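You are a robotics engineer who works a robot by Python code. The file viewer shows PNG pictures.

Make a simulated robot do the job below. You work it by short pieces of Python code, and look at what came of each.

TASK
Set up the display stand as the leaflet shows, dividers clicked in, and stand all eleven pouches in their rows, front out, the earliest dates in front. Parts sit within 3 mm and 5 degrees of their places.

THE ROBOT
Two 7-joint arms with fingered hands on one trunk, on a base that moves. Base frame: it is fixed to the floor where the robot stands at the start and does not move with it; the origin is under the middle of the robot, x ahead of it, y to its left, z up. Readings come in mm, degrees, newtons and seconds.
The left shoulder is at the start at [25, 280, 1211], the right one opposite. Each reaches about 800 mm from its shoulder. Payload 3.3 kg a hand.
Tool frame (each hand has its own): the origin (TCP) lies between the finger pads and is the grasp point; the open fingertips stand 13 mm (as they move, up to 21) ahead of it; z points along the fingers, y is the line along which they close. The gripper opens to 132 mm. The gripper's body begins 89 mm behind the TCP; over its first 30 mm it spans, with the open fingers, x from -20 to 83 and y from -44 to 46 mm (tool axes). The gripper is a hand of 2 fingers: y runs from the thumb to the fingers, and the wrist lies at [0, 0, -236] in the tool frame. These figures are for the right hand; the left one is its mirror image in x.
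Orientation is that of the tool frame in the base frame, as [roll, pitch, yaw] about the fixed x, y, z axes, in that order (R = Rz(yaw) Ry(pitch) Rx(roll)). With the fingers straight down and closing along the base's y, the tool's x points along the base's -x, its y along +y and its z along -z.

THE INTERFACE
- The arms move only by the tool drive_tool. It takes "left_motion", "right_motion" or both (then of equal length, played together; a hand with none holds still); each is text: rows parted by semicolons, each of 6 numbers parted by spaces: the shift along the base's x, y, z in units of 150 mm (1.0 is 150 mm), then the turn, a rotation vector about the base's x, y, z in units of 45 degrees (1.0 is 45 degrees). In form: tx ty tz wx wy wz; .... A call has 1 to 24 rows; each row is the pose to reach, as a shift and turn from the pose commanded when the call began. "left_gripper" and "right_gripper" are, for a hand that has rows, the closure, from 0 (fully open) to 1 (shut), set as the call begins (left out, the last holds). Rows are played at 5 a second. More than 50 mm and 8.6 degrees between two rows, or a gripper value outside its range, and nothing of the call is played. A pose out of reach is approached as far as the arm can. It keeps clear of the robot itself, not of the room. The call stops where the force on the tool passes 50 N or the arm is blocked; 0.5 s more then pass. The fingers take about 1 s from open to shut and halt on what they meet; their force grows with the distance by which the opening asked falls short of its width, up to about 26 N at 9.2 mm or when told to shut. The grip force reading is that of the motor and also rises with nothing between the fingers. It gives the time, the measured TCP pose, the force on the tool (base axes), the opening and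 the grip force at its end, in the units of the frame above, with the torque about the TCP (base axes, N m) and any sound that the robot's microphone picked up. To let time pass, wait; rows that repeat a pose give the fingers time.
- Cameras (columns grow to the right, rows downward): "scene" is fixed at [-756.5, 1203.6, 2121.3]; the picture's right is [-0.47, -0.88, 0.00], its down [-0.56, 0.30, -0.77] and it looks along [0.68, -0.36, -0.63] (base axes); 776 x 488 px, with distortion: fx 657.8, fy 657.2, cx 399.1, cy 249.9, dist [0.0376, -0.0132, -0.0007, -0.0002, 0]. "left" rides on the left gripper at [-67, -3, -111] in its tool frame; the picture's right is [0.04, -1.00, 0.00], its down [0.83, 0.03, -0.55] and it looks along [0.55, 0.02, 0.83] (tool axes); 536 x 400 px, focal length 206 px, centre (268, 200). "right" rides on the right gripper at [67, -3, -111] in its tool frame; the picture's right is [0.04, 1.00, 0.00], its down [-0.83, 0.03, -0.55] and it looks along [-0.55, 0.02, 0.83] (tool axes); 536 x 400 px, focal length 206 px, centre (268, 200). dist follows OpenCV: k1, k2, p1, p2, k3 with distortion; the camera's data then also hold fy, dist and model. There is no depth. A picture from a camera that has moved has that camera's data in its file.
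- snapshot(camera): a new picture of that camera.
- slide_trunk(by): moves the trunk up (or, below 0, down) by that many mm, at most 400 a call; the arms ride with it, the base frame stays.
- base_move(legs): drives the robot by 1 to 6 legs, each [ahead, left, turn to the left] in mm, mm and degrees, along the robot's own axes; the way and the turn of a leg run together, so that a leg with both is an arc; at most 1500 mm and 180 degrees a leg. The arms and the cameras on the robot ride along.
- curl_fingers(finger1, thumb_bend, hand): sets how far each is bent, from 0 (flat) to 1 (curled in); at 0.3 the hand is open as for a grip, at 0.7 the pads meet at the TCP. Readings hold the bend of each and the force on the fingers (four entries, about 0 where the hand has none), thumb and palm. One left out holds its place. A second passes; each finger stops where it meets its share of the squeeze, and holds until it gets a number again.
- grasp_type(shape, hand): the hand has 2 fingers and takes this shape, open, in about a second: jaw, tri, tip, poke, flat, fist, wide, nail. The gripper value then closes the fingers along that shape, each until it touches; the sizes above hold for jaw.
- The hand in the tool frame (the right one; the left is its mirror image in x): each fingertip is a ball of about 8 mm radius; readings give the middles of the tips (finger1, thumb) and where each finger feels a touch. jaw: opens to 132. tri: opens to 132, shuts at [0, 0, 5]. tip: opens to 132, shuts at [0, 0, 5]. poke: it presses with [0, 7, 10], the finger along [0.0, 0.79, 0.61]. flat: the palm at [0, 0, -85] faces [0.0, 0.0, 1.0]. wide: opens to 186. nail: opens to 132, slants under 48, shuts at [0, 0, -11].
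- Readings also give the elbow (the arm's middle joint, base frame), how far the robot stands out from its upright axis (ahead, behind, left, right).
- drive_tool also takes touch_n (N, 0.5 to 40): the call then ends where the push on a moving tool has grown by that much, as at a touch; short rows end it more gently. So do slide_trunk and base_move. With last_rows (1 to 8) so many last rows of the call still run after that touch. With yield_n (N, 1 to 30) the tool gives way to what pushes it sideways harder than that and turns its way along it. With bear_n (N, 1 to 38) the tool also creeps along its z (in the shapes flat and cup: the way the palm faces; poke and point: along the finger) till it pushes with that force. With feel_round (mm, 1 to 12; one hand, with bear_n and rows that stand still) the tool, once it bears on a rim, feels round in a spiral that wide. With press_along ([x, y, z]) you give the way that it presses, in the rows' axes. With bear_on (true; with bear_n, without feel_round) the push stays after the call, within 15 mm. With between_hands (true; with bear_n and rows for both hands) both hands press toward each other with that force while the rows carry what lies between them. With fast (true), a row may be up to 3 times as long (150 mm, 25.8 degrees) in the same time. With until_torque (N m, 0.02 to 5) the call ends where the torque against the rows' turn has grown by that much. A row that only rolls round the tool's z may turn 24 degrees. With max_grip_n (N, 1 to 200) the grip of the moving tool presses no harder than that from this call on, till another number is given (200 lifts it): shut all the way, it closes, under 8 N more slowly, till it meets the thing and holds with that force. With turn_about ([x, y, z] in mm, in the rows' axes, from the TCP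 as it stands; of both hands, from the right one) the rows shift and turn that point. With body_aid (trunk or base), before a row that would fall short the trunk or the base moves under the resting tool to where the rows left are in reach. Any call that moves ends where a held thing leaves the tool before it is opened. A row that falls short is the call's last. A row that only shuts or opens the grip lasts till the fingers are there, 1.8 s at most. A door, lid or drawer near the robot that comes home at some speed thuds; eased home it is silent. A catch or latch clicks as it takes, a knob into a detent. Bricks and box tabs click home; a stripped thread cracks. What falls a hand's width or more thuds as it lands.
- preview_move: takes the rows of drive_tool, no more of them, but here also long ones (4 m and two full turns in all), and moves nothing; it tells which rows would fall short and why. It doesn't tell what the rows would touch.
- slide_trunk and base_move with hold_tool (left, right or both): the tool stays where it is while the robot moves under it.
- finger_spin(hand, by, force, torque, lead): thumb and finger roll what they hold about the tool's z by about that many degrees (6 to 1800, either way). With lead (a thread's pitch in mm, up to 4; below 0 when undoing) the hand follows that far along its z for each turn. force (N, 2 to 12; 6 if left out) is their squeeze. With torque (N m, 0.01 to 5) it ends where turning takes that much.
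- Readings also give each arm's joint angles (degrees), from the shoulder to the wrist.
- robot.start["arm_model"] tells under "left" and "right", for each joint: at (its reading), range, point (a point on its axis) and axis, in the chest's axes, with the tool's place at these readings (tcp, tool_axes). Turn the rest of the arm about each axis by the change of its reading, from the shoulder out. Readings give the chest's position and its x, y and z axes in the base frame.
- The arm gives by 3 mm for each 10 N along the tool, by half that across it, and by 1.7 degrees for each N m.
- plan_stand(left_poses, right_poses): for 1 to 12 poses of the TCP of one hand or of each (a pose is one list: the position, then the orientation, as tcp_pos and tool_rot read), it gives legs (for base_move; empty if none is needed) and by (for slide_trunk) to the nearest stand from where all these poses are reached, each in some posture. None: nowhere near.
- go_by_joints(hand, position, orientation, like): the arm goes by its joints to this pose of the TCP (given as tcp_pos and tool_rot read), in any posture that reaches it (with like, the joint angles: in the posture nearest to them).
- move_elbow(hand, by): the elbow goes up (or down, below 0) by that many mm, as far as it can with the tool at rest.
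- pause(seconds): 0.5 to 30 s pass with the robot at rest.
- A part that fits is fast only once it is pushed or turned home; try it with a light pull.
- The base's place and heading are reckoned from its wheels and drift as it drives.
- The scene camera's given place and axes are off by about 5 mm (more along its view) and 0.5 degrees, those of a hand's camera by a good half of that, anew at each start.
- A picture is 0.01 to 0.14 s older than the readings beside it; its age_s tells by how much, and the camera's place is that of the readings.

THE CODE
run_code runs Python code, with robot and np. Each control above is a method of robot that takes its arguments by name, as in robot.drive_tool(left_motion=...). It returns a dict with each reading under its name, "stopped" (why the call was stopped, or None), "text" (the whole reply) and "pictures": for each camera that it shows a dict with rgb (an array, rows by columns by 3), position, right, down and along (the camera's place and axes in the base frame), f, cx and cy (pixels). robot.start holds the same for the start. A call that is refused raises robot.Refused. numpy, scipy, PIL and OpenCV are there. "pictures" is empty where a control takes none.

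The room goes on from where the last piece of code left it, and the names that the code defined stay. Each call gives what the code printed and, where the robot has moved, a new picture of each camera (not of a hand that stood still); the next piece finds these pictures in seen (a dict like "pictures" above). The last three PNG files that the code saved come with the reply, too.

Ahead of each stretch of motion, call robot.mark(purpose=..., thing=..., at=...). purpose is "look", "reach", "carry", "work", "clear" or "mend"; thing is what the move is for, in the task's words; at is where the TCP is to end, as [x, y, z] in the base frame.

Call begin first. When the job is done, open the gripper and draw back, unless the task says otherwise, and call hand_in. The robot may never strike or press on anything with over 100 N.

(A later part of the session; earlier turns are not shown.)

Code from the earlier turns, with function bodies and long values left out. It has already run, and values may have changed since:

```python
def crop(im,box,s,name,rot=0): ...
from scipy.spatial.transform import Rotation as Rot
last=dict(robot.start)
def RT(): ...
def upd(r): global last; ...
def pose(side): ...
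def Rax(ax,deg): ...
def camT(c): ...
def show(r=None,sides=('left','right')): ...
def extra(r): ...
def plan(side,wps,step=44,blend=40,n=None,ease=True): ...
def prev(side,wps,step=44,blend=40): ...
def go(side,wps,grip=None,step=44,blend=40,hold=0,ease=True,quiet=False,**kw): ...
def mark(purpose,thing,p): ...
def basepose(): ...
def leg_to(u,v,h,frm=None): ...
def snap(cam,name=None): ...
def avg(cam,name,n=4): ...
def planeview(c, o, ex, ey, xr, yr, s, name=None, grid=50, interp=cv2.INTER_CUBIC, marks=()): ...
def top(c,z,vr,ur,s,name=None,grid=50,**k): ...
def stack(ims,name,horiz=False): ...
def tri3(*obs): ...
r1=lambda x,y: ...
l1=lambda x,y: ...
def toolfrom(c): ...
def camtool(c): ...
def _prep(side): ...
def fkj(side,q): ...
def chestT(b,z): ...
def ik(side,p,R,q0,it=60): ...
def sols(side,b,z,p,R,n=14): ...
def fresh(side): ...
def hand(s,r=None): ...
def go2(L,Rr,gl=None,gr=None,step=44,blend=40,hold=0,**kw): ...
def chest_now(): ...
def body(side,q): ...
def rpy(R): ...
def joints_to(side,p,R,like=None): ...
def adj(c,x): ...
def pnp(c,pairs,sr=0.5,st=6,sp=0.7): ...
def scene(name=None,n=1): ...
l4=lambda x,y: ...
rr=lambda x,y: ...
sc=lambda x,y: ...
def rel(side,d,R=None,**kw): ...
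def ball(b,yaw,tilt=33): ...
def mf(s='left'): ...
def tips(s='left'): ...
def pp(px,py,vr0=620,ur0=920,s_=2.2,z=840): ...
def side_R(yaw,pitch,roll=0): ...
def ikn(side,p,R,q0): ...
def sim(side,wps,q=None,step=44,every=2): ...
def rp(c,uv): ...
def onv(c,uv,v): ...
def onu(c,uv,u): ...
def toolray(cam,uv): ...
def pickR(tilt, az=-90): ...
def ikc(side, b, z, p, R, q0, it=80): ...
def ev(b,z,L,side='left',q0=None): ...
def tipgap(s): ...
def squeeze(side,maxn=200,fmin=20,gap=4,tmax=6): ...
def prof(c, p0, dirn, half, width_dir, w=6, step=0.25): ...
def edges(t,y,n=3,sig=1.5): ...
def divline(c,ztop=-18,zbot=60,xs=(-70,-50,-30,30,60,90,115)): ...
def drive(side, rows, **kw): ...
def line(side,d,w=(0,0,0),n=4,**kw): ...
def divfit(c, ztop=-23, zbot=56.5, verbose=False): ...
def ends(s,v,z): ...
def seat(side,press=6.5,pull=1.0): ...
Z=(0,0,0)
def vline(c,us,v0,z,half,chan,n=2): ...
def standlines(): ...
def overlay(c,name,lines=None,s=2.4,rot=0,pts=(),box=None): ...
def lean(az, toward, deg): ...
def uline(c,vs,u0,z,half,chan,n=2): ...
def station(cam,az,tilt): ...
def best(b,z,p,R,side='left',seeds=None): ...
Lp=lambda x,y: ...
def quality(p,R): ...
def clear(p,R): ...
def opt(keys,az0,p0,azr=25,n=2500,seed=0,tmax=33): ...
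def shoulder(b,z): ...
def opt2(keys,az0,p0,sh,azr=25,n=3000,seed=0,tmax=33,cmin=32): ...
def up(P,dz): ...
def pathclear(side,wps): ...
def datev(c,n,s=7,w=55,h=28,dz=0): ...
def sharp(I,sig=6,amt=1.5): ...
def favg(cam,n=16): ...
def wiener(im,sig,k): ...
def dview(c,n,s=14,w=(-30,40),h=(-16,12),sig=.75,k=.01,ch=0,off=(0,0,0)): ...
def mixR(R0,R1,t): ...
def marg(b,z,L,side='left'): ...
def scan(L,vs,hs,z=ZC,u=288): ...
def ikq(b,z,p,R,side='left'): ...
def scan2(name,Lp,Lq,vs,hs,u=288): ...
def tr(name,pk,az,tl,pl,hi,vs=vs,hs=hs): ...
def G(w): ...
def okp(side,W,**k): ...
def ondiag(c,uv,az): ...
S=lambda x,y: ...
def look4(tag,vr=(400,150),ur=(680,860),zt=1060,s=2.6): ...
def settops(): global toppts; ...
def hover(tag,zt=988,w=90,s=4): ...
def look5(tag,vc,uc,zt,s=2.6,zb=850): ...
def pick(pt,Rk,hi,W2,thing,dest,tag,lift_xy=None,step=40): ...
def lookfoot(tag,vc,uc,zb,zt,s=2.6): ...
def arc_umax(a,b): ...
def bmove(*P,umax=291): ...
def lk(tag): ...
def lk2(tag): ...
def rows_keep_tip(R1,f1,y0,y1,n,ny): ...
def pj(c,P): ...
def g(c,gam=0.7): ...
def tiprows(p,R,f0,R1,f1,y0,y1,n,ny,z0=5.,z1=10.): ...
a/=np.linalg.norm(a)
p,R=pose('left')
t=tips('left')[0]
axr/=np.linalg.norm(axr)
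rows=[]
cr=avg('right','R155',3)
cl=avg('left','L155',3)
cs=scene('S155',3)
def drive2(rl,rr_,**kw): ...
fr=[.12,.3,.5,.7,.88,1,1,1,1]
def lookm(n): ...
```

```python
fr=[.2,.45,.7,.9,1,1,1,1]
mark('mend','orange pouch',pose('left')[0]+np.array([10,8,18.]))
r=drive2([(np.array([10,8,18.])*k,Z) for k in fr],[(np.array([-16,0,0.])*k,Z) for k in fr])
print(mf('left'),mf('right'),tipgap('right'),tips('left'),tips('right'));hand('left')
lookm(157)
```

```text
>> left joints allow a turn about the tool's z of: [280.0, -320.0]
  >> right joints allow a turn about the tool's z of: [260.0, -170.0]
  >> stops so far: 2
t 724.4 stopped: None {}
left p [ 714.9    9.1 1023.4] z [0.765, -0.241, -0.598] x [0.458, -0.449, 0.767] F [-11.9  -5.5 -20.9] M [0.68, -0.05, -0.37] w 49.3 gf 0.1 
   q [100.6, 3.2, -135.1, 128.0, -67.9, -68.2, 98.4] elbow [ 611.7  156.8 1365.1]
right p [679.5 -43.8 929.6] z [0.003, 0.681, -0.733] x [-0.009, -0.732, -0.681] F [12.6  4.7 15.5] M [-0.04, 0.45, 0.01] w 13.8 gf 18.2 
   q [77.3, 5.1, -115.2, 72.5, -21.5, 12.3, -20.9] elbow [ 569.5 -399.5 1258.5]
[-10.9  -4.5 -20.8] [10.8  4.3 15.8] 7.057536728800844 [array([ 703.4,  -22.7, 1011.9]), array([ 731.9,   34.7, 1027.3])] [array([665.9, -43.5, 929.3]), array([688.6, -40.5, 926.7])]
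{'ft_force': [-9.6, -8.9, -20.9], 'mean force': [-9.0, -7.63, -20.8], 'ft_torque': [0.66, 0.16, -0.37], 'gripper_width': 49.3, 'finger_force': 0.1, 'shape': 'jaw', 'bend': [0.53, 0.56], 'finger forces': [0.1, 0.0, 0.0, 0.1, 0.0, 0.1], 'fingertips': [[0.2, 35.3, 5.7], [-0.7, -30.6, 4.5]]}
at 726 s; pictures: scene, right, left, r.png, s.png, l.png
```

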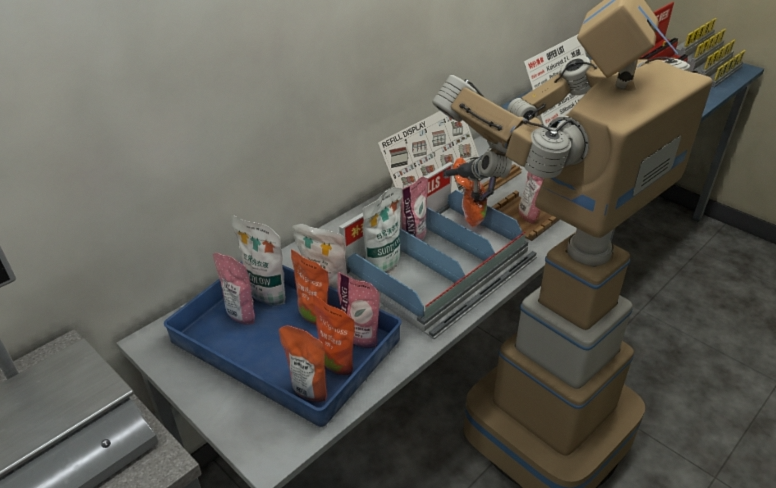

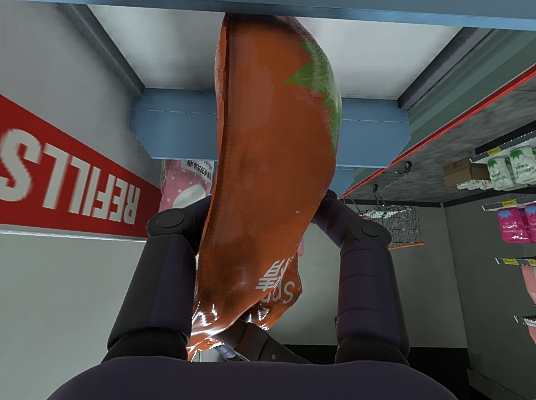

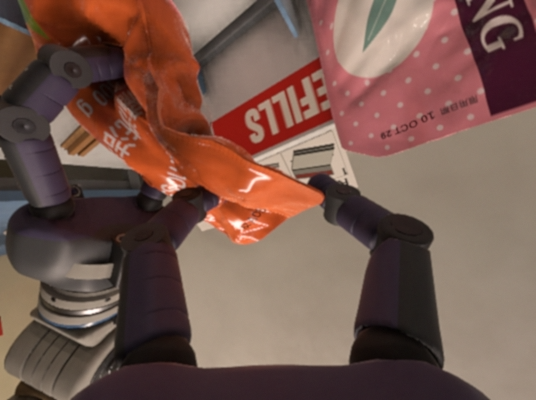

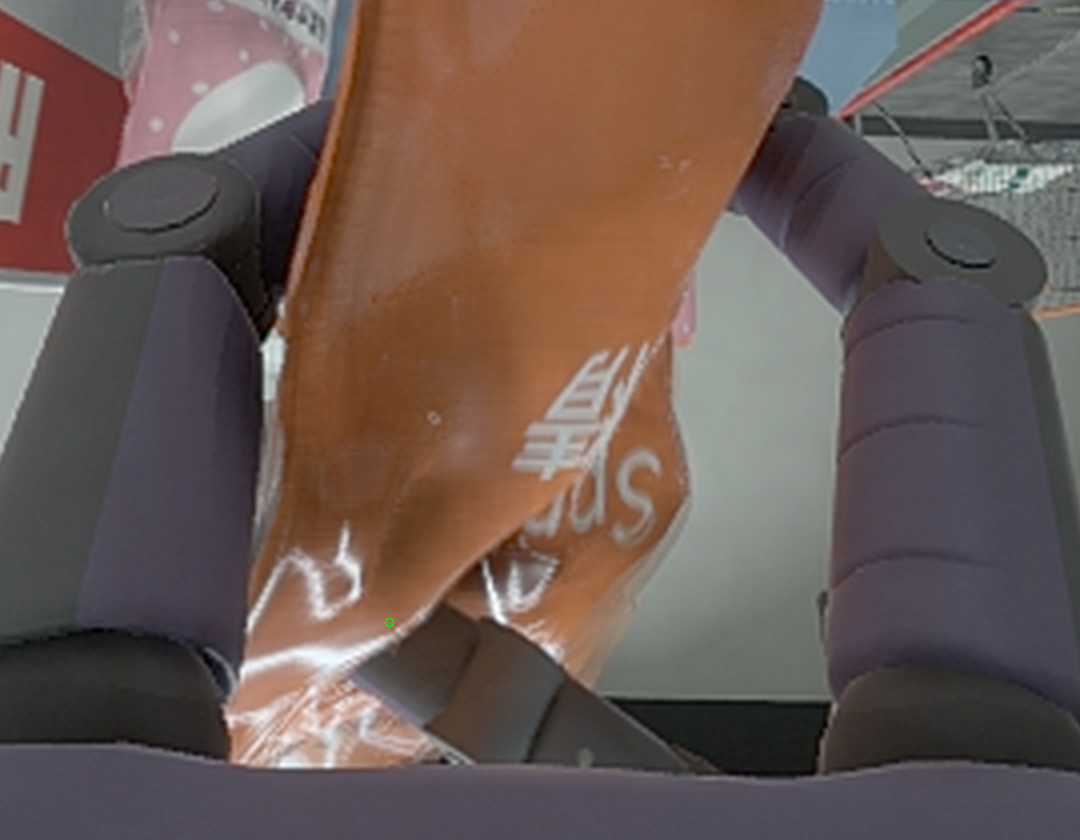

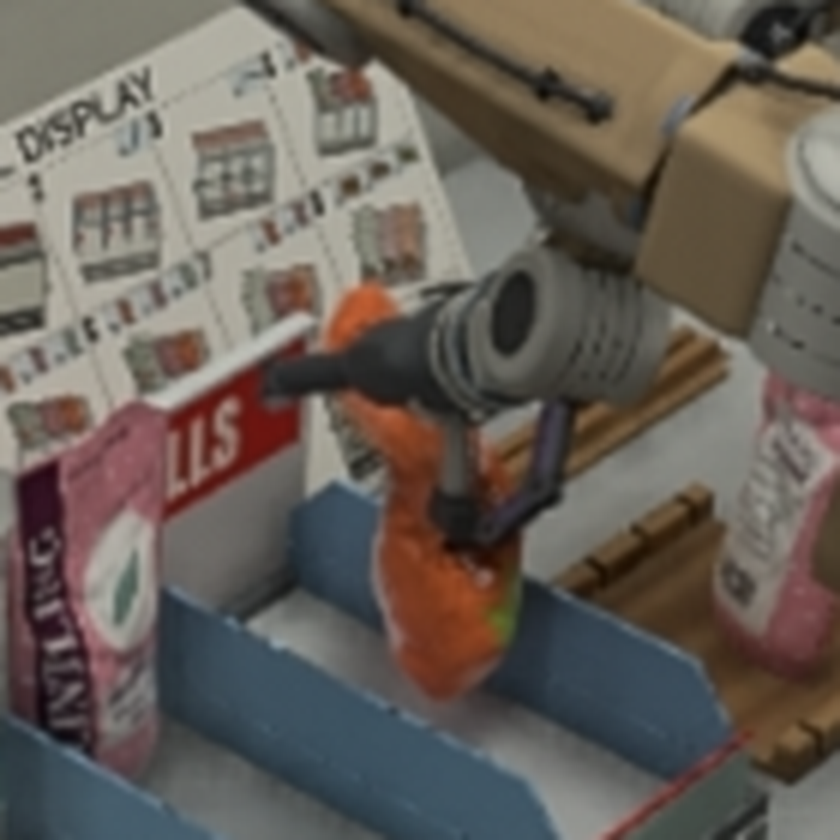

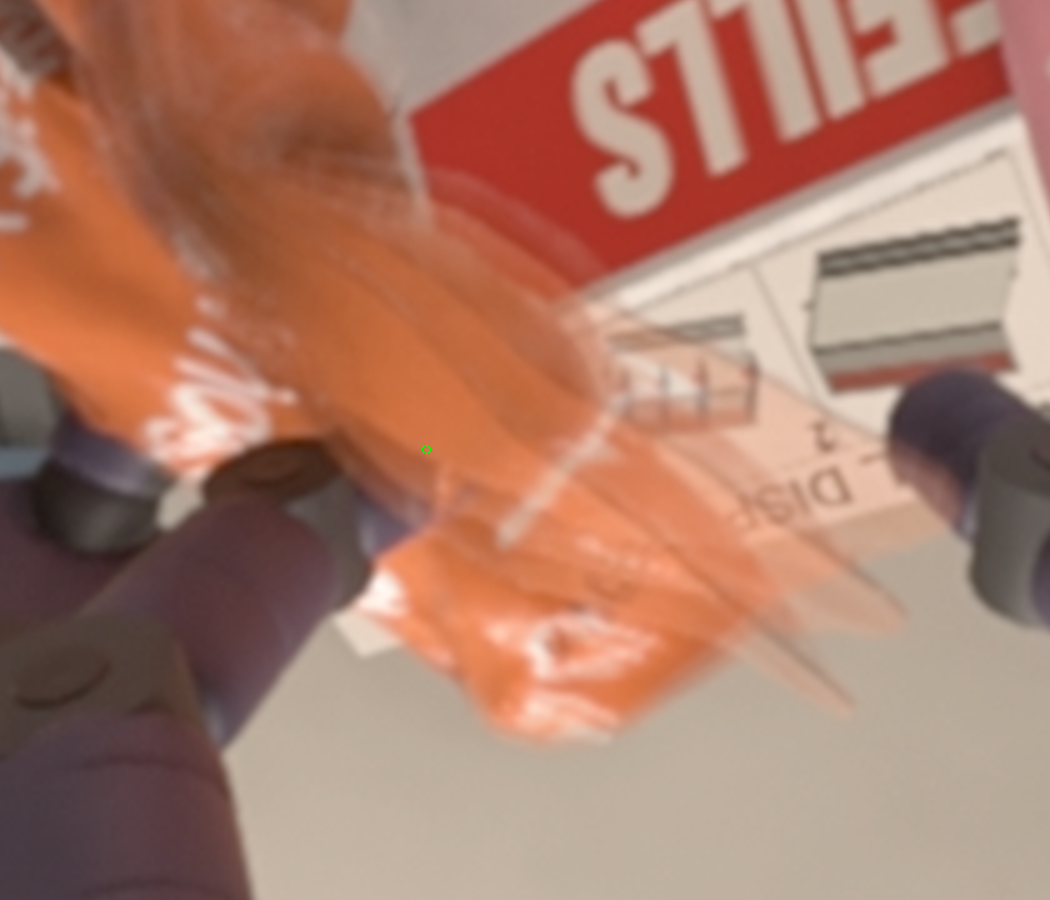

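```python
r=upd(robot.pause(seconds=1.5));print(mf('left'),mf('right'),tipgap('right'),tips('left'))
ims=[]
for i in range(3):
    c=snap('left','L158_%d'%i);ims.append(overlay(dict(c,rgb=g(c,0.6)),None,lines=[],s=5,pts=[tips('left')[0]],box=(165,140,275,250)))
for i in range(3):
    c=snap('right','R158_%d'%i);ims.append(overlay(dict(c,rgb=g(c,0.5)),None,lines=[],s=5,pts=[tips('left')[0]],box=(185,270,295,380)))
stack([stack(ims[i:i+3],'l.png',True) for i in (0,3)],'l.png')
```

```text
[-10.9  -7.1 -23.4] [10.8  7.2 18.1] 6.231734075415709 [array([ 706.5,  -20.2, 1011.8]), array([ 733.5,   33.5, 1025.6])]
at 731 s; pictures: scene, l.png
```

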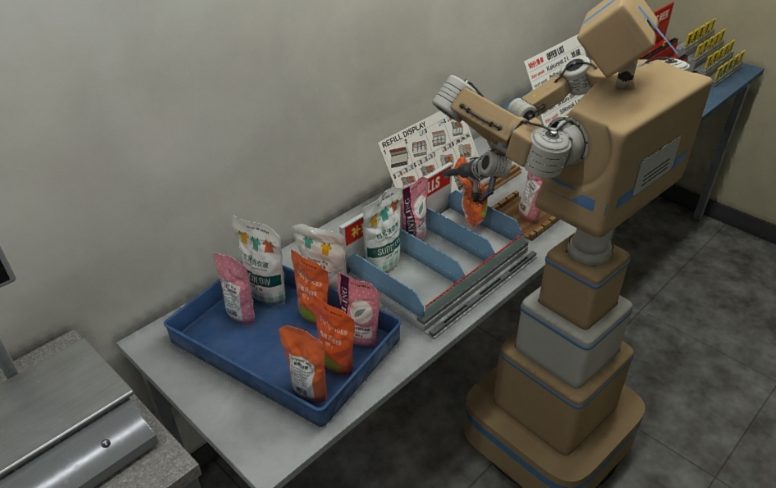

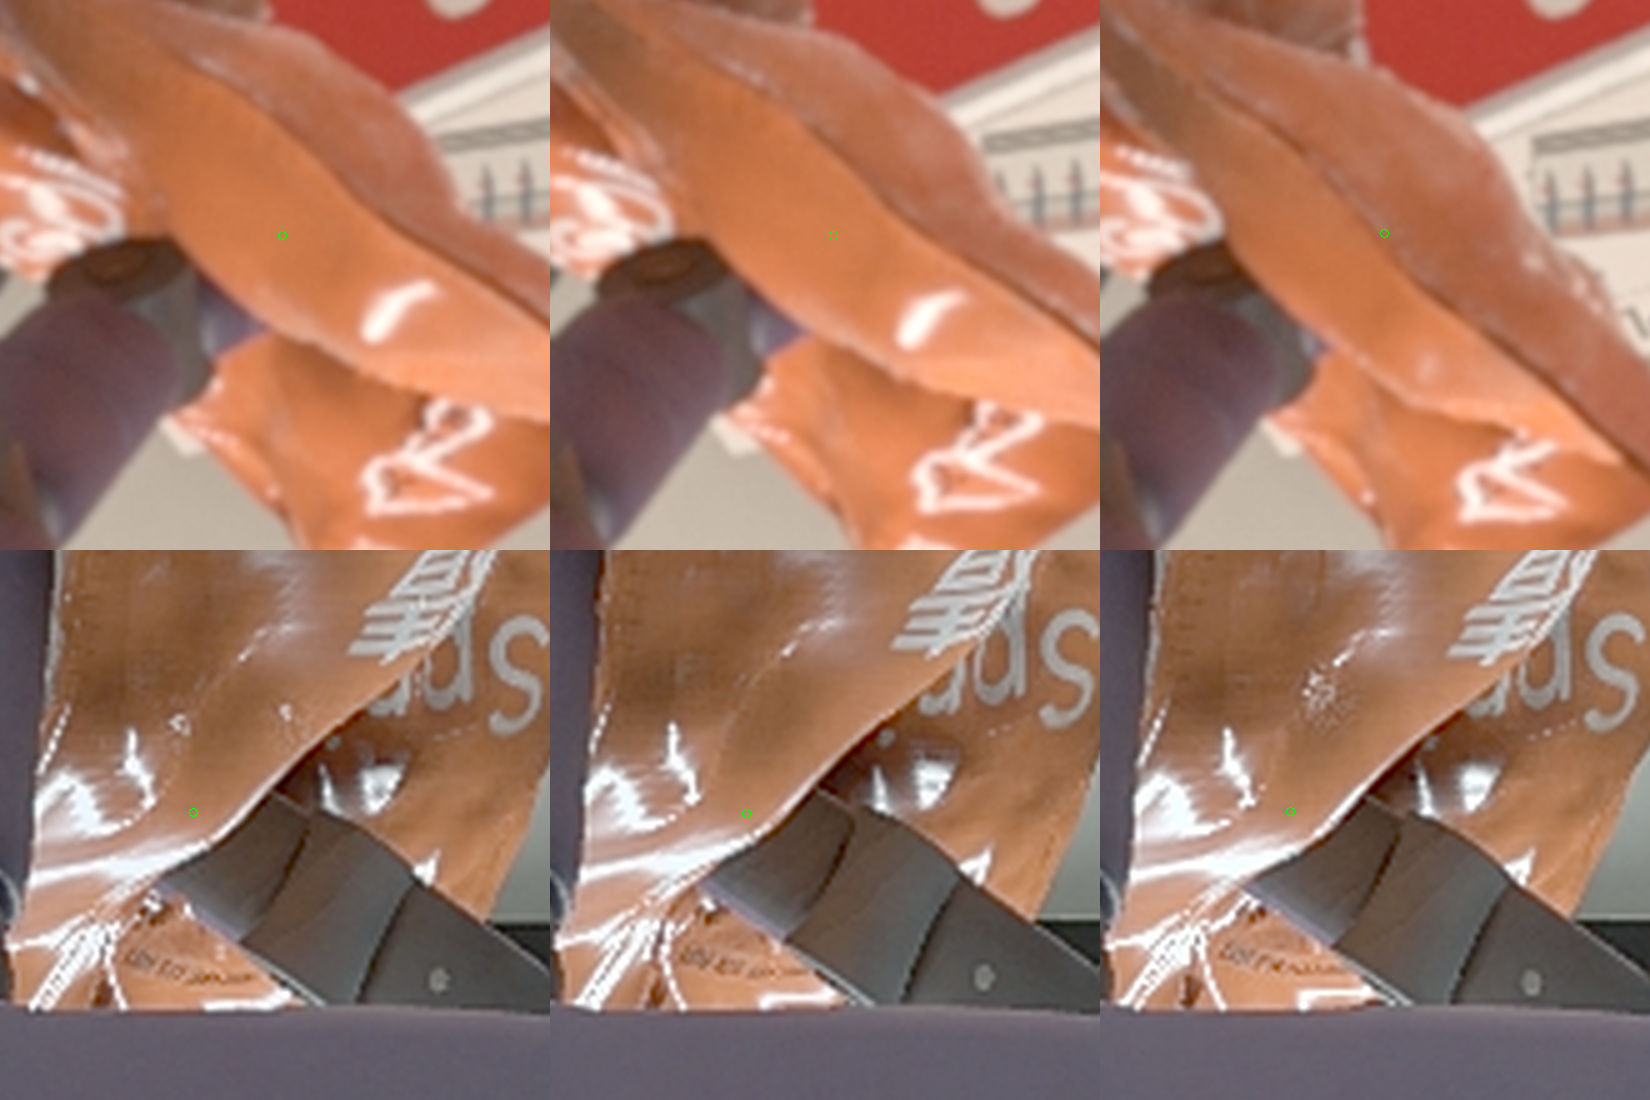

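```python
d=np.array([0.41,0.27,0.87])
mark('mend','orange pouch',pose('left')[0]+22*d)
r=drive('left',[(d*k,Z) for k in (4,9,14,18,22,22,22,22,22)])
print(mf('left'),mf('right'),tipgap('right'),tips('left'),tips('right'))
c=snap('left','L159');A_=overlay(dict(c,rgb=g(c,0.6)),None,lines=[],s=4,pts=[tips('left')[0]],box=(130,100,340,290))
c=snap('right','R159');B_=overlay(dict(c,rgb=g(c,0.5)),None,lines=[],s=4,pts=[tips('left')[0]],box=(150,190,360,380))
stack([A_,B_],'l.png',True)
```

```text
>> left joints allow a turn about the tool's z of: [270.0, -110.0]
  >> stops so far: 2
t 733.3 stopped: None {}
left p [ 721.7   14.1 1036.7] z [0.761, -0.236, -0.604] x [0.46, -0.46, 0.759] F [-13.4  -9.4 -32.3] M [0.92, -0.48, -0.24] w 49.0 gf 0.0 
   q [100.6, 11.2, -128.9, 129.3, -66.1, -66.2, 86.8] elbow [ 611.8  196.2 1366.5]
[-14.   -8.9 -34.7] [14.2  8.9 29.8] 3.3209730603818173 [array([ 709.2,  -18.2, 1024.8]), array([ 739.7,   40.3, 1041.4])] [array([672.5, -40.3, 936.2]), array([691.4, -37.5, 933.6])]
at 734 s; pictures: scene, right, left, l.png
```

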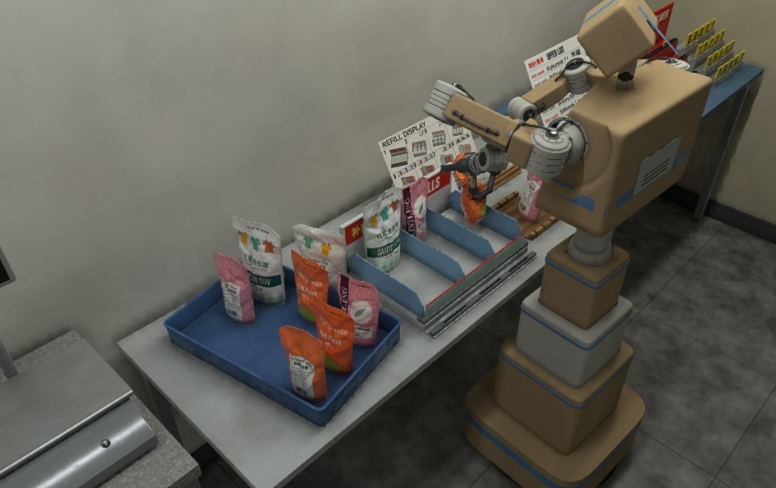

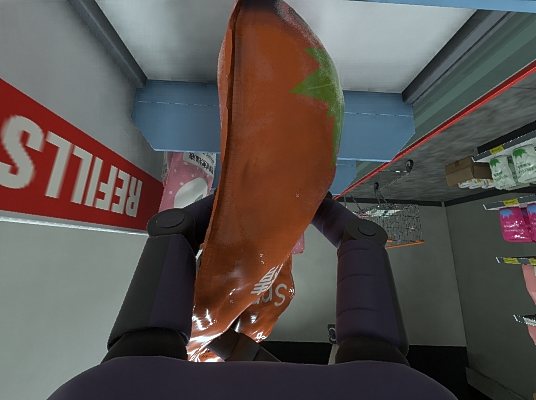

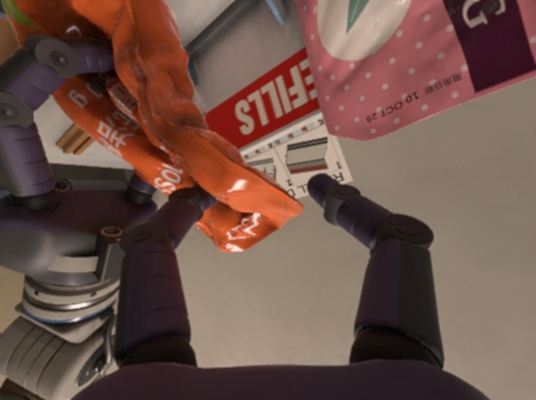

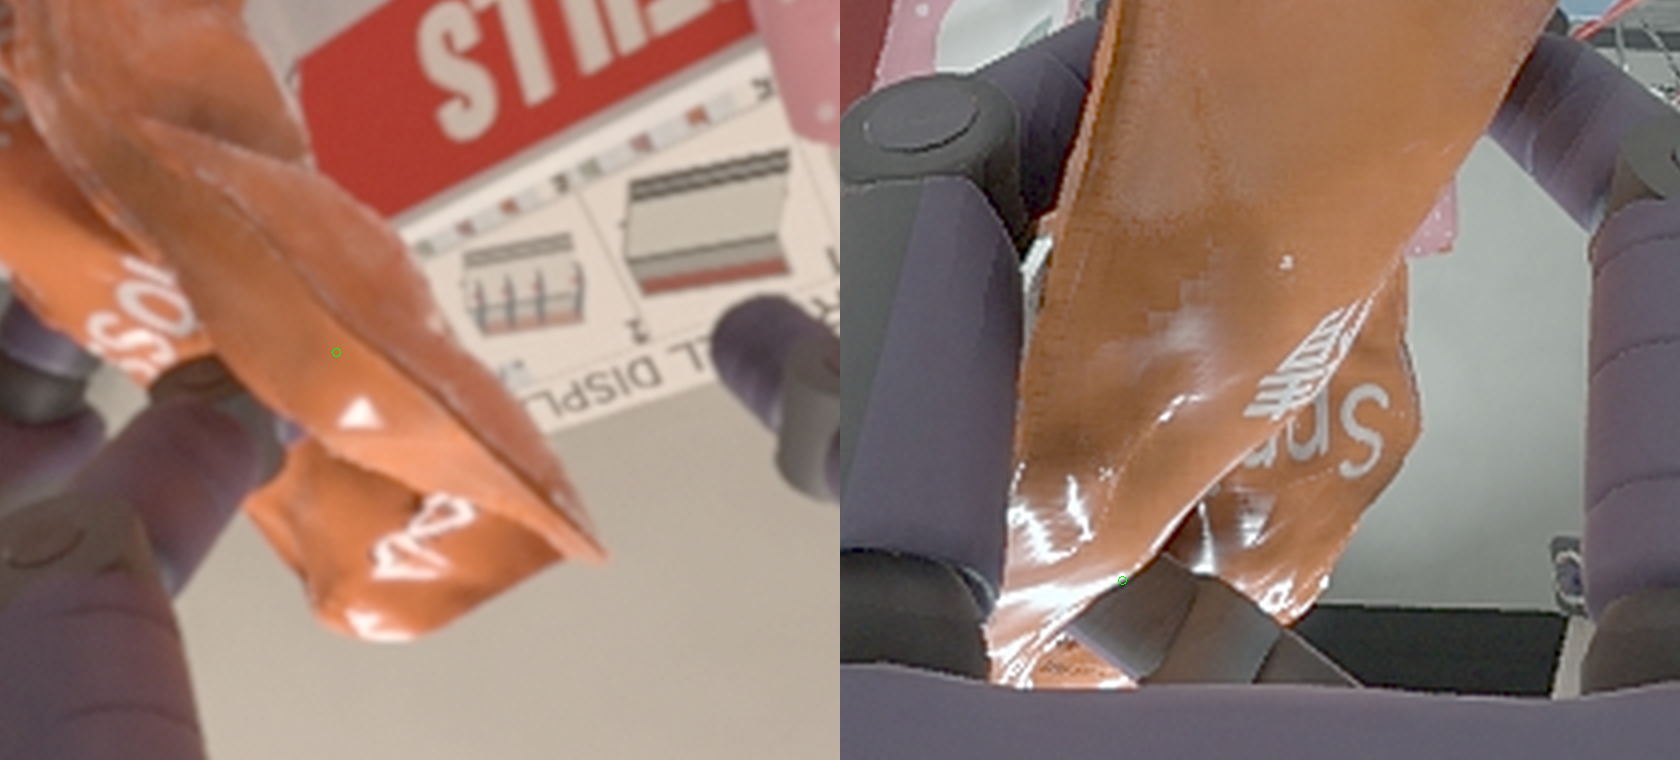

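```python
p,R=pose('left');t=tips('left')[0]
rows=[]
for an in (5,12,19,26,33,40,47,54,60,62,62,62):
    Q=Rax(axr,-an);rows.append((t+Q@(p-t)-p,-an*axr))
mark('mend','orange pouch',p+rows[-1][0])
r=drive('left',rows)
print(mf('left'),mf('right'),tipgap('right'),tips('left'),tips('right'))
def lk1(n):
    c=snap('left','L%d'%n);A_=overlay(dict(c,rgb=g(c,0.6)),None,lines=[],s=4,pts=[tips('left')[0]],box=(130,100,340,290))
    c=snap('right','R%d'%n);B_=overlay(dict(c,rgb=g(c,0.5)),None,lines=[],s=4,pts=[tips('left')[0]],box=(150,190,360,380))
    stack([A_,B_],'l.png',True)
lk1(160)
```

```text
>> left joints allow a turn about the tool's z of: [40.0, -140.0]
  >> stops so far: 2
t 736.6 stopped: None {}
left p [ 735.1  -19.8 1050.3] z [0.502, 0.239, -0.831] x [0.301, -0.949, -0.091] F [-11.5  -4.9 -32.1] M [0.07, -0.78, 0.17] w 51.9 gf 0.1 
   q [111.9, -13.6, -122.6, 95.1, -75.0, -6.1, 35.7] elbow [ 577.3   71.8 1422. ]
[-12.2  -4.9 -29.9] [11.8  4.8 24.7] 4.517797152715982 [array([ 707.4,  -26.3, 1023.3]), array([ 763.1,  -12. , 1063.8])] [array([671.1, -42. , 934. ]), array([691.2, -39. , 931.4])]
at 737 s; pictures: scene, left, l.png
```

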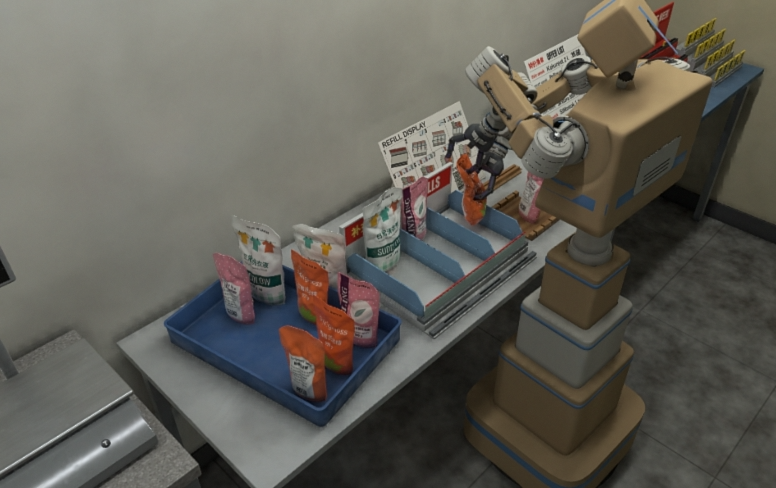

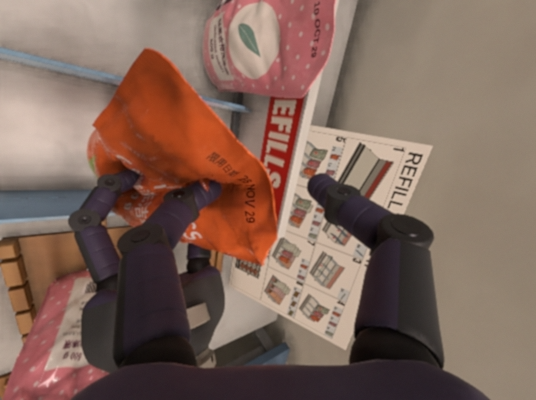

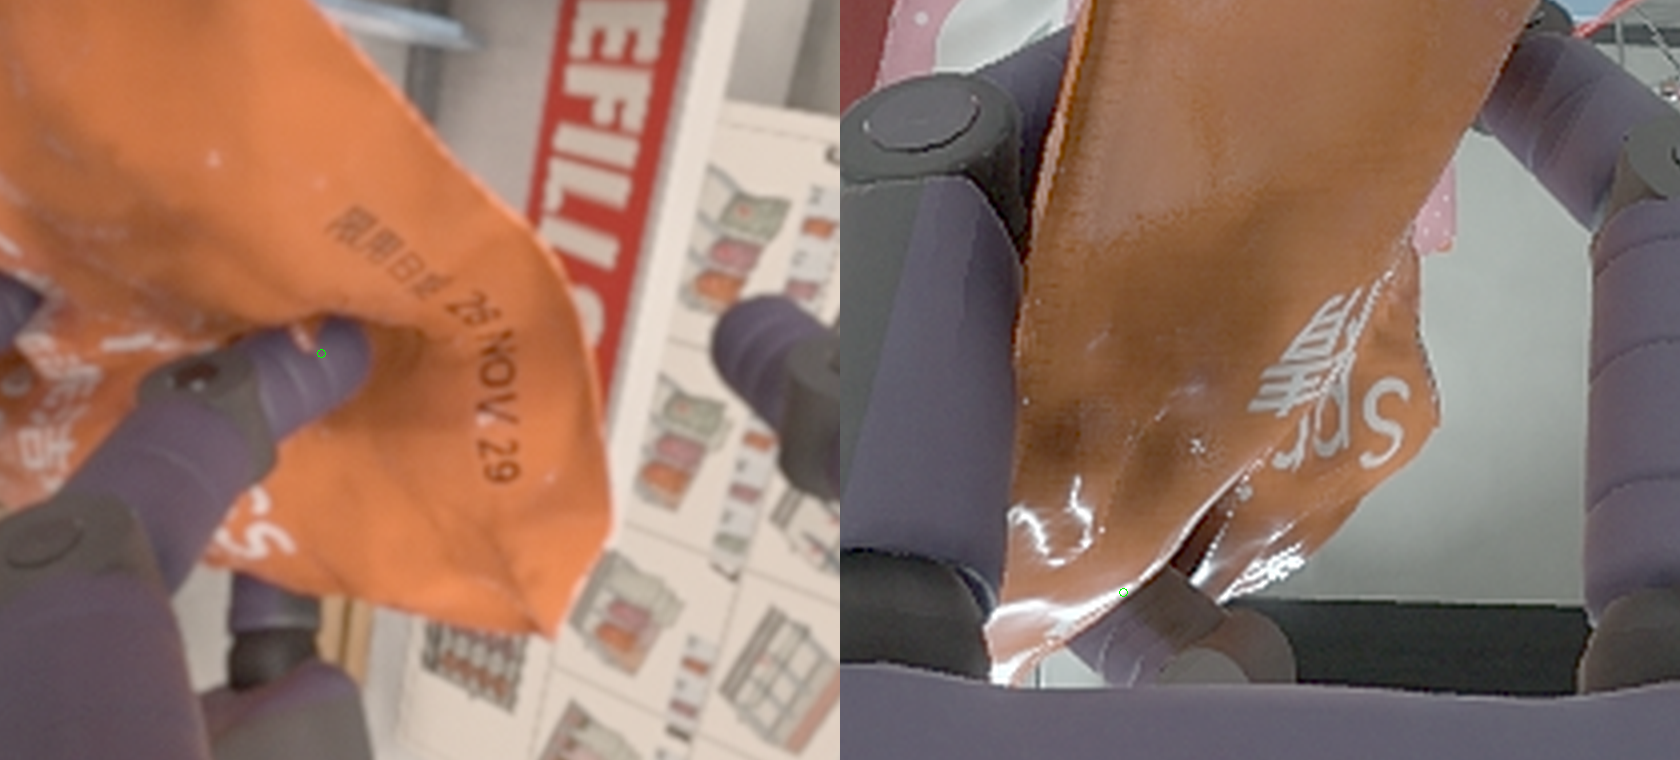

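```python
def Rzx(az,el,roll):
    # tool z toward az with elevation el; roll 0: x up
    a,e=np.radians(az),np.radians(el);z=np.array([np.cos(a)*np.cos(e),np.sin(a)*np.cos(e),np.sin(e)])
    x=np.array([0,0,1.])-z*z[2];x/=np.linalg.norm(x);R=np.c_[x,np.cross(z,x),z];return Rax(z,roll)@R
p,R=pose('left');t=tips('left')[0];tt=np.array([696,-40,1012.])
Rm=Rax(axr,55)@R
for az,el,ro in ((-25,-15,0),(-35,-10,0),(-50,-10,0),(-35,-10,-15),(-50,-10,-15),(-35,-25,-15),(-50,-25,-20),(-60,-20,-20)):
    R2=Rzx(az,el,ro);p2=tt-R2@np.array([0,35,6]);pm=(t+tt)/2-Rm@np.array([0,35,6])
    print(az,el,ro,'load in tool',(R2.T@np.array([0,0,-1])).round(2),p2.round(),'cam',(p2+R2@np.array([-67,-3,-111])).round(),'wrist',(p2-236*R2[:,2]).round(),'thumb',(p2+R2@np.array([0,-31,5])).round(),'kn',(p2+R2@np.array([0,62,-42])).round(),(p2+R2@np.array([0,-62,-42])).round());okp('left',[(pm,Rm),(p2,R2)])
```

```text
-25 -15 0 load in tool [-1.   0.   0.3] [ 706.   -6. 1014.] cam [594.  50. 978.] wrist [ 499.   91. 1075.] thumb [ 723.   20. 1012.] kn [ 643.  -45. 1024.] [ 695.   68. 1024.]
13 rows: every row is in reach
left fingertips at the last pose, as now bent (base frame): [[677.0, 180.0, 1021.0], [684.0, 250.0, 1022.0]]
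-35 -10 0 load in tool [-1.   0.   0.2] [ 711.   -8. 1013.] cam [614.  64. 966.] wrist [ 521.  125. 1054.] thumb [ 733.   15. 1012.] kn [ 642.  -35. 1020.] [ 713.   67. 1020.]
14 rows: left hand would fall short: row 10 (row 10: the arm can't take that pose from this posture; short by 3.0 mm and 6.0 degrees; another posture of the arm reaches the last pose; with body_aid the robot looks for a place from which the rows are in reach)
left fingertips at the last pose, as now bent (base frame): [[676.0, 180.0, 1021.0], [695.0, 247.0, 1022.0]]
-50 -10 0 load in tool [-1.   0.   0.2] [ 719.  -13. 1013.] cam [644.  82. 966.] wrist [ 570.  165. 1054.] thumb [ 746.    3. 1012.] kn [ 645.  -21. 1020.] [ 740.   59. 1020.]
15 rows: left hand would fall short: row 10 (row 10: the arm can't take that pose from this posture; short by 3.0 mm and 6.0 degrees; another posture of the arm reaches the last pose; with body_aid the robot looks for a place from which the rows are in reach)
left fingertips at the last pose, as now bent (base frame): [[675.0, 179.0, 1021.0], [711.0, 240.0, 1022.0]]
-35 -10 -15 load in tool [-0.9 -0.2  0.2] [ 709.   -8. 1004.] cam [602.  49. 959.] wrist [ 519.  125. 1045.] thumb [729.  14. 995.] kn [ 643.  -35. 1027.] [707.  66. 996.]
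15 rows: left hand would fall short: row 10 (row 10: the arm can't take that pose from this posture; short by 4.0 mm and 6.0 degrees; another posture of the arm reaches the last pose; with body_aid the robot looks for a place from which the rows are in reach)
left fingertips at the last pose, as now bent (base frame): [[677.0, 180.0, 1022.0], [691.0, 246.0, 1005.0]]
-50 -10 -15 load in tool [-0.9 -0.2  0.2] [ 717.  -13. 1004.] cam [628.  71. 959.] wrist [ 568.  166. 1045.] thumb [742.   4. 995.] kn [ 646.  -21. 1027.] [735.  60. 996.]
15 rows: every row is in reach
left fingertips at the last pose, as now bent (base frame): [[676.0, 180.0, 1022.0], [707.0, 240.0, 1005.0]]
-35 -25 -15 load in tool [-0.9 -0.2  0.4] [ 708.   -7. 1006.] cam [594.  55. 994.] wrist [ 533.  116. 1106.] thumb [726.  17. 997.] kn [ 648.  -38. 1039.] [ 705.   68. 1010.]
14 rows: every row is in reach
left fingertips at the last pose, as now bent (base frame): [[677.0, 180.0, 1022.0], [687.0, 247.0, 1006.0]]
-50 -25 -20 load in tool [-0.8 -0.3  0.4] [ 714.  -11. 1004.] cam [617.  74. 993.] wrist [ 577.  153. 1103.] thumb [737.   8. 992.] kn [ 651.  -26. 1041.] [ 729.   63. 1002.]
14 rows: every row is in reach
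left fingertips at the last pose, as now bent (base frame): [[676.0, 180.0, 1022.0], [701.0, 242.0, 1001.0]]
-60 -20 -20 load in tool [-0.9 -0.3  0.3] [ 720.  -15. 1003.] cam [639.  84. 981.] wrist [ 609.  177. 1084.] thumb [745.  -1. 991.] kn [ 653.  -16. 1037.] [747.  54. 997.]
15 rows: every row is in reach
left fingertips at the last pose, as now bent (base frame): [[675.0, 180.0, 1022.0], [712.0, 236.0, 1000.0]]
at 741 s; pictures: scene, left
```

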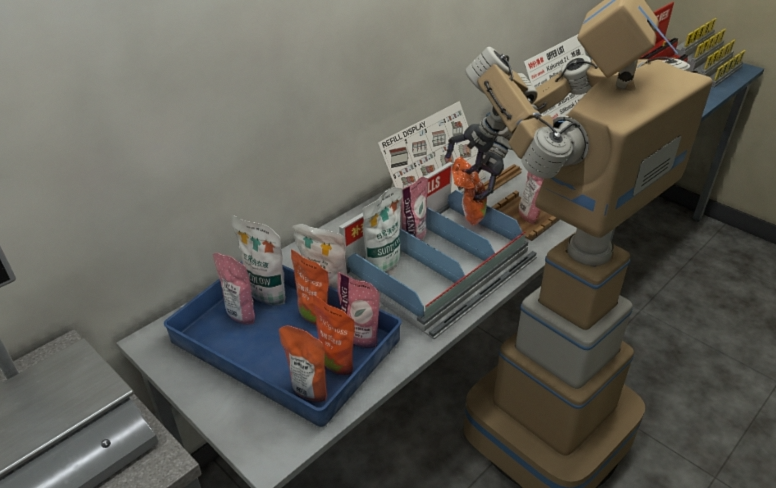

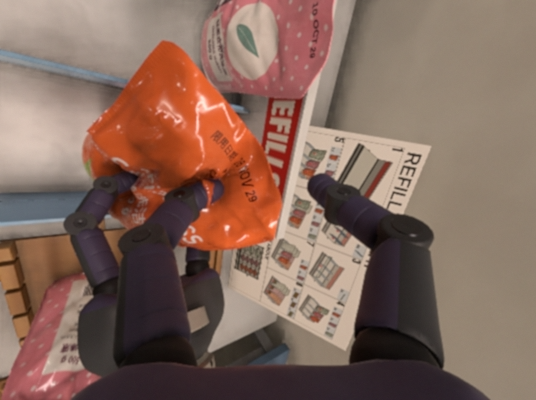

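```python
r=upd(robot.pause(seconds=0.5));print(mf('left'),tipgap('right'))
p,R=pose('left');t=tips('left')[0];tt=np.array([700,-38,1014.]);tl=np.array(last['left_fingertips'][0])
R2=Rzx(-35,-25,-15);print(np.linalg.norm(Rot.from_matrix(R2@R.T).as_rotvec(degrees=True)))
n=17;rows=[]
for i in range(1,n+1):
    s=i/n;s=0.5*s+0.5*(3*s*s-2*s**3);Rt=mixR(R,R2,s);f=t+(tt-t)*s
    rows.append((f-Rt@tl-p,Rot.from_matrix(Rt@R.T).as_rotvec(degrees=True)))
rows+=[rows[-1]]*2
txt='; '.join(' '.join('%.5f'%x for x in np.r_[RT()@np.array(d,float)/150,RT()@np.array(w,float)/45]) for d,w in rows)
pv=robot.preview_move(left_motion=txt)['text'];print(pv)
if 'every row is in reach' in pv and abs(mf('left')[2])>4:
    mark('mend','orange pouch',p+rows[-1][0])
    r=drive('left',rows)
    print(mf('left'),mf('right'),tipgap('right'),tips('left'),tips('right'))
lk1(161)
```

```text
[-11.8  -4.6 -29.9] 4.517797152715982
86.84908359900736
every row is in reach
left fingertips at the last pose, as now bent (base frame): [[679.0, 185.0, 1024.0], [690.0, 254.0, 1008.0]]
  >> left joints allow a turn about the tool's z of: [160.0, -190.0]
  >> stops so far: 2
t 748.3 stopped: None {}
left p [ 712.7    5.8 1008.8] z [0.728, -0.515, -0.453] x [0.498, -0.057, 0.865] F [ -9.4  -1.5 -18.1] M [0.58, -0.22, -0.34] w 43.0 gf 0.0 
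   q [64.6, 46.0, -123.3, 124.2, 40.2, -44.2, -20.5] elbow [ 523.2  361.8 1223.3]
[ -9.7  -3.5 -20. ] [ 9.8  4.4 15.6] 5.071782079359114 [array([ 703.6,  -19.6, 1012. ]), array([731. ,  30.6, 999.7])] [array([667.3, -41.5, 928.9]), array([688.1, -38.9, 926.9])]
at 749 s; pictures: scene, right, left, l.png
```

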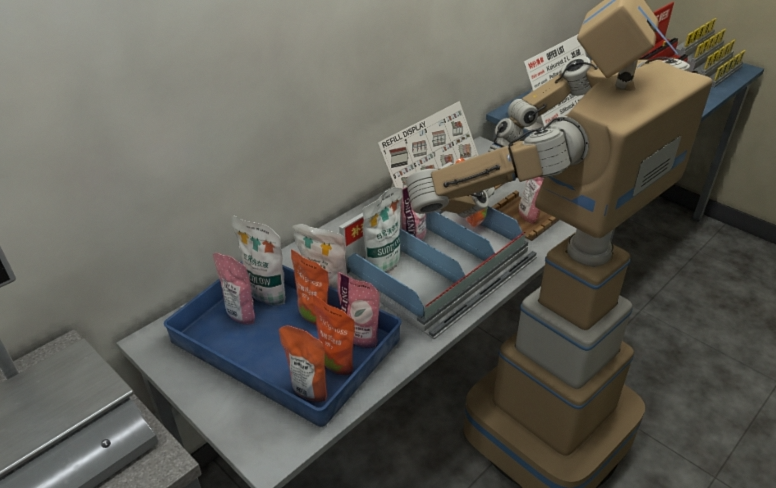

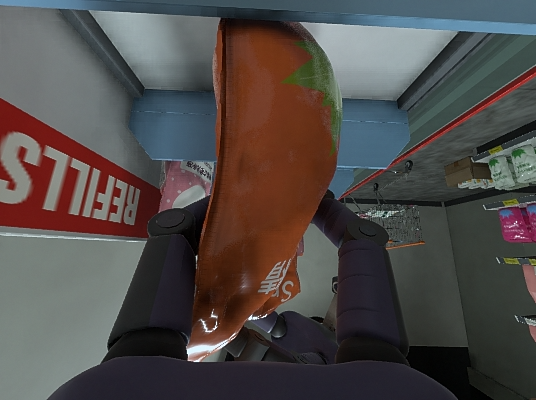

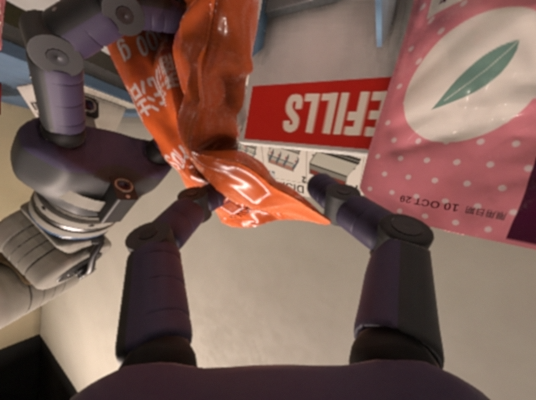

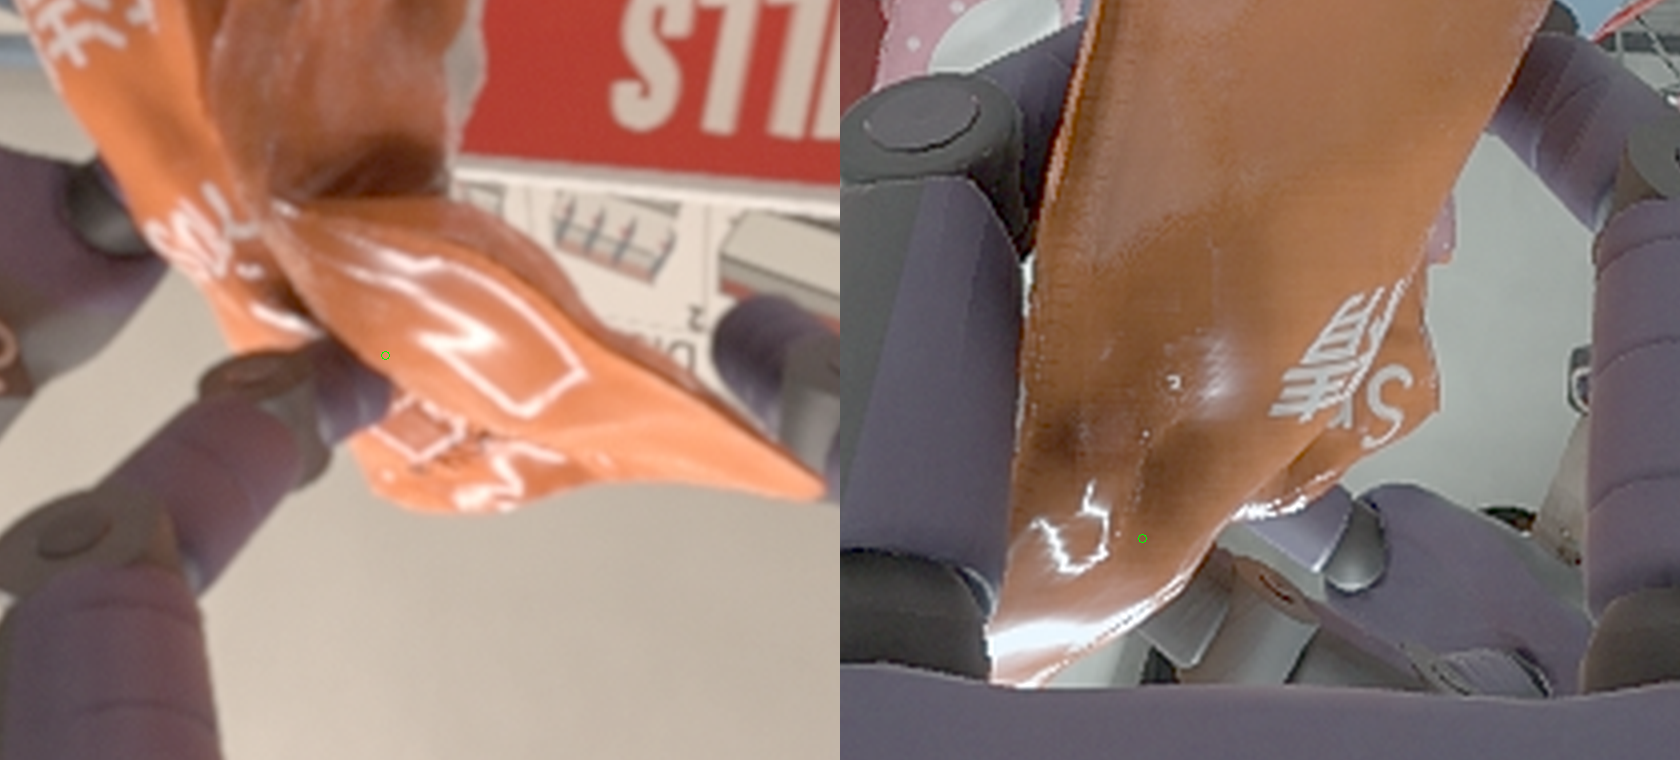

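```python
p,R=pose('left');t=tips('left')[0];tl=np.array(last['left_fingertips'][0])
tt=np.array([692,22,978.])
rows=[(np.array(d,float),Z) for d in ((-2,6,-8),(-5,16,-19),(-8,27,-29),(-11,36,-36),(-12,42,-40),(-12,42,-40),(-12,42,-40))]
mark('mend','orange pouch',p+rows[-1][0])
r=drive('left',rows)
print(mf('left'),mf('right'),tipgap('right'),tips('left'),tips('right'))
lk1(162)
```

```text
>> left joints allow a turn about the tool's z of: [150.0, -200.0]
  >> stops so far: 2
t 750.7 stopped: None {}
left p [702.5  43.9 975.3] z [0.734, -0.521, -0.435] x [0.493, -0.032, 0.869] F [ -6.2 -10.5  -4.6] M [0.2, -0.14, -0.01] w 48.4 gf 0.0 
   q [57.1, 51.3, -123.0, 119.8, 43.8, -33.2, -23.1] elbow [ 493.1  381.4 1211.2]
[ -4.5 -10.   -5.2] [ 3.7 13.8 -2. ] 8.641631439496862 [array([690.4,  10.8, 981.3]), array([720.7,  68.5, 965.7])] [array([658.8, -35.7, 919. ]), array([683.4, -34.5, 918.3])]
at 751 s; pictures: scene, right, left, l.png
```

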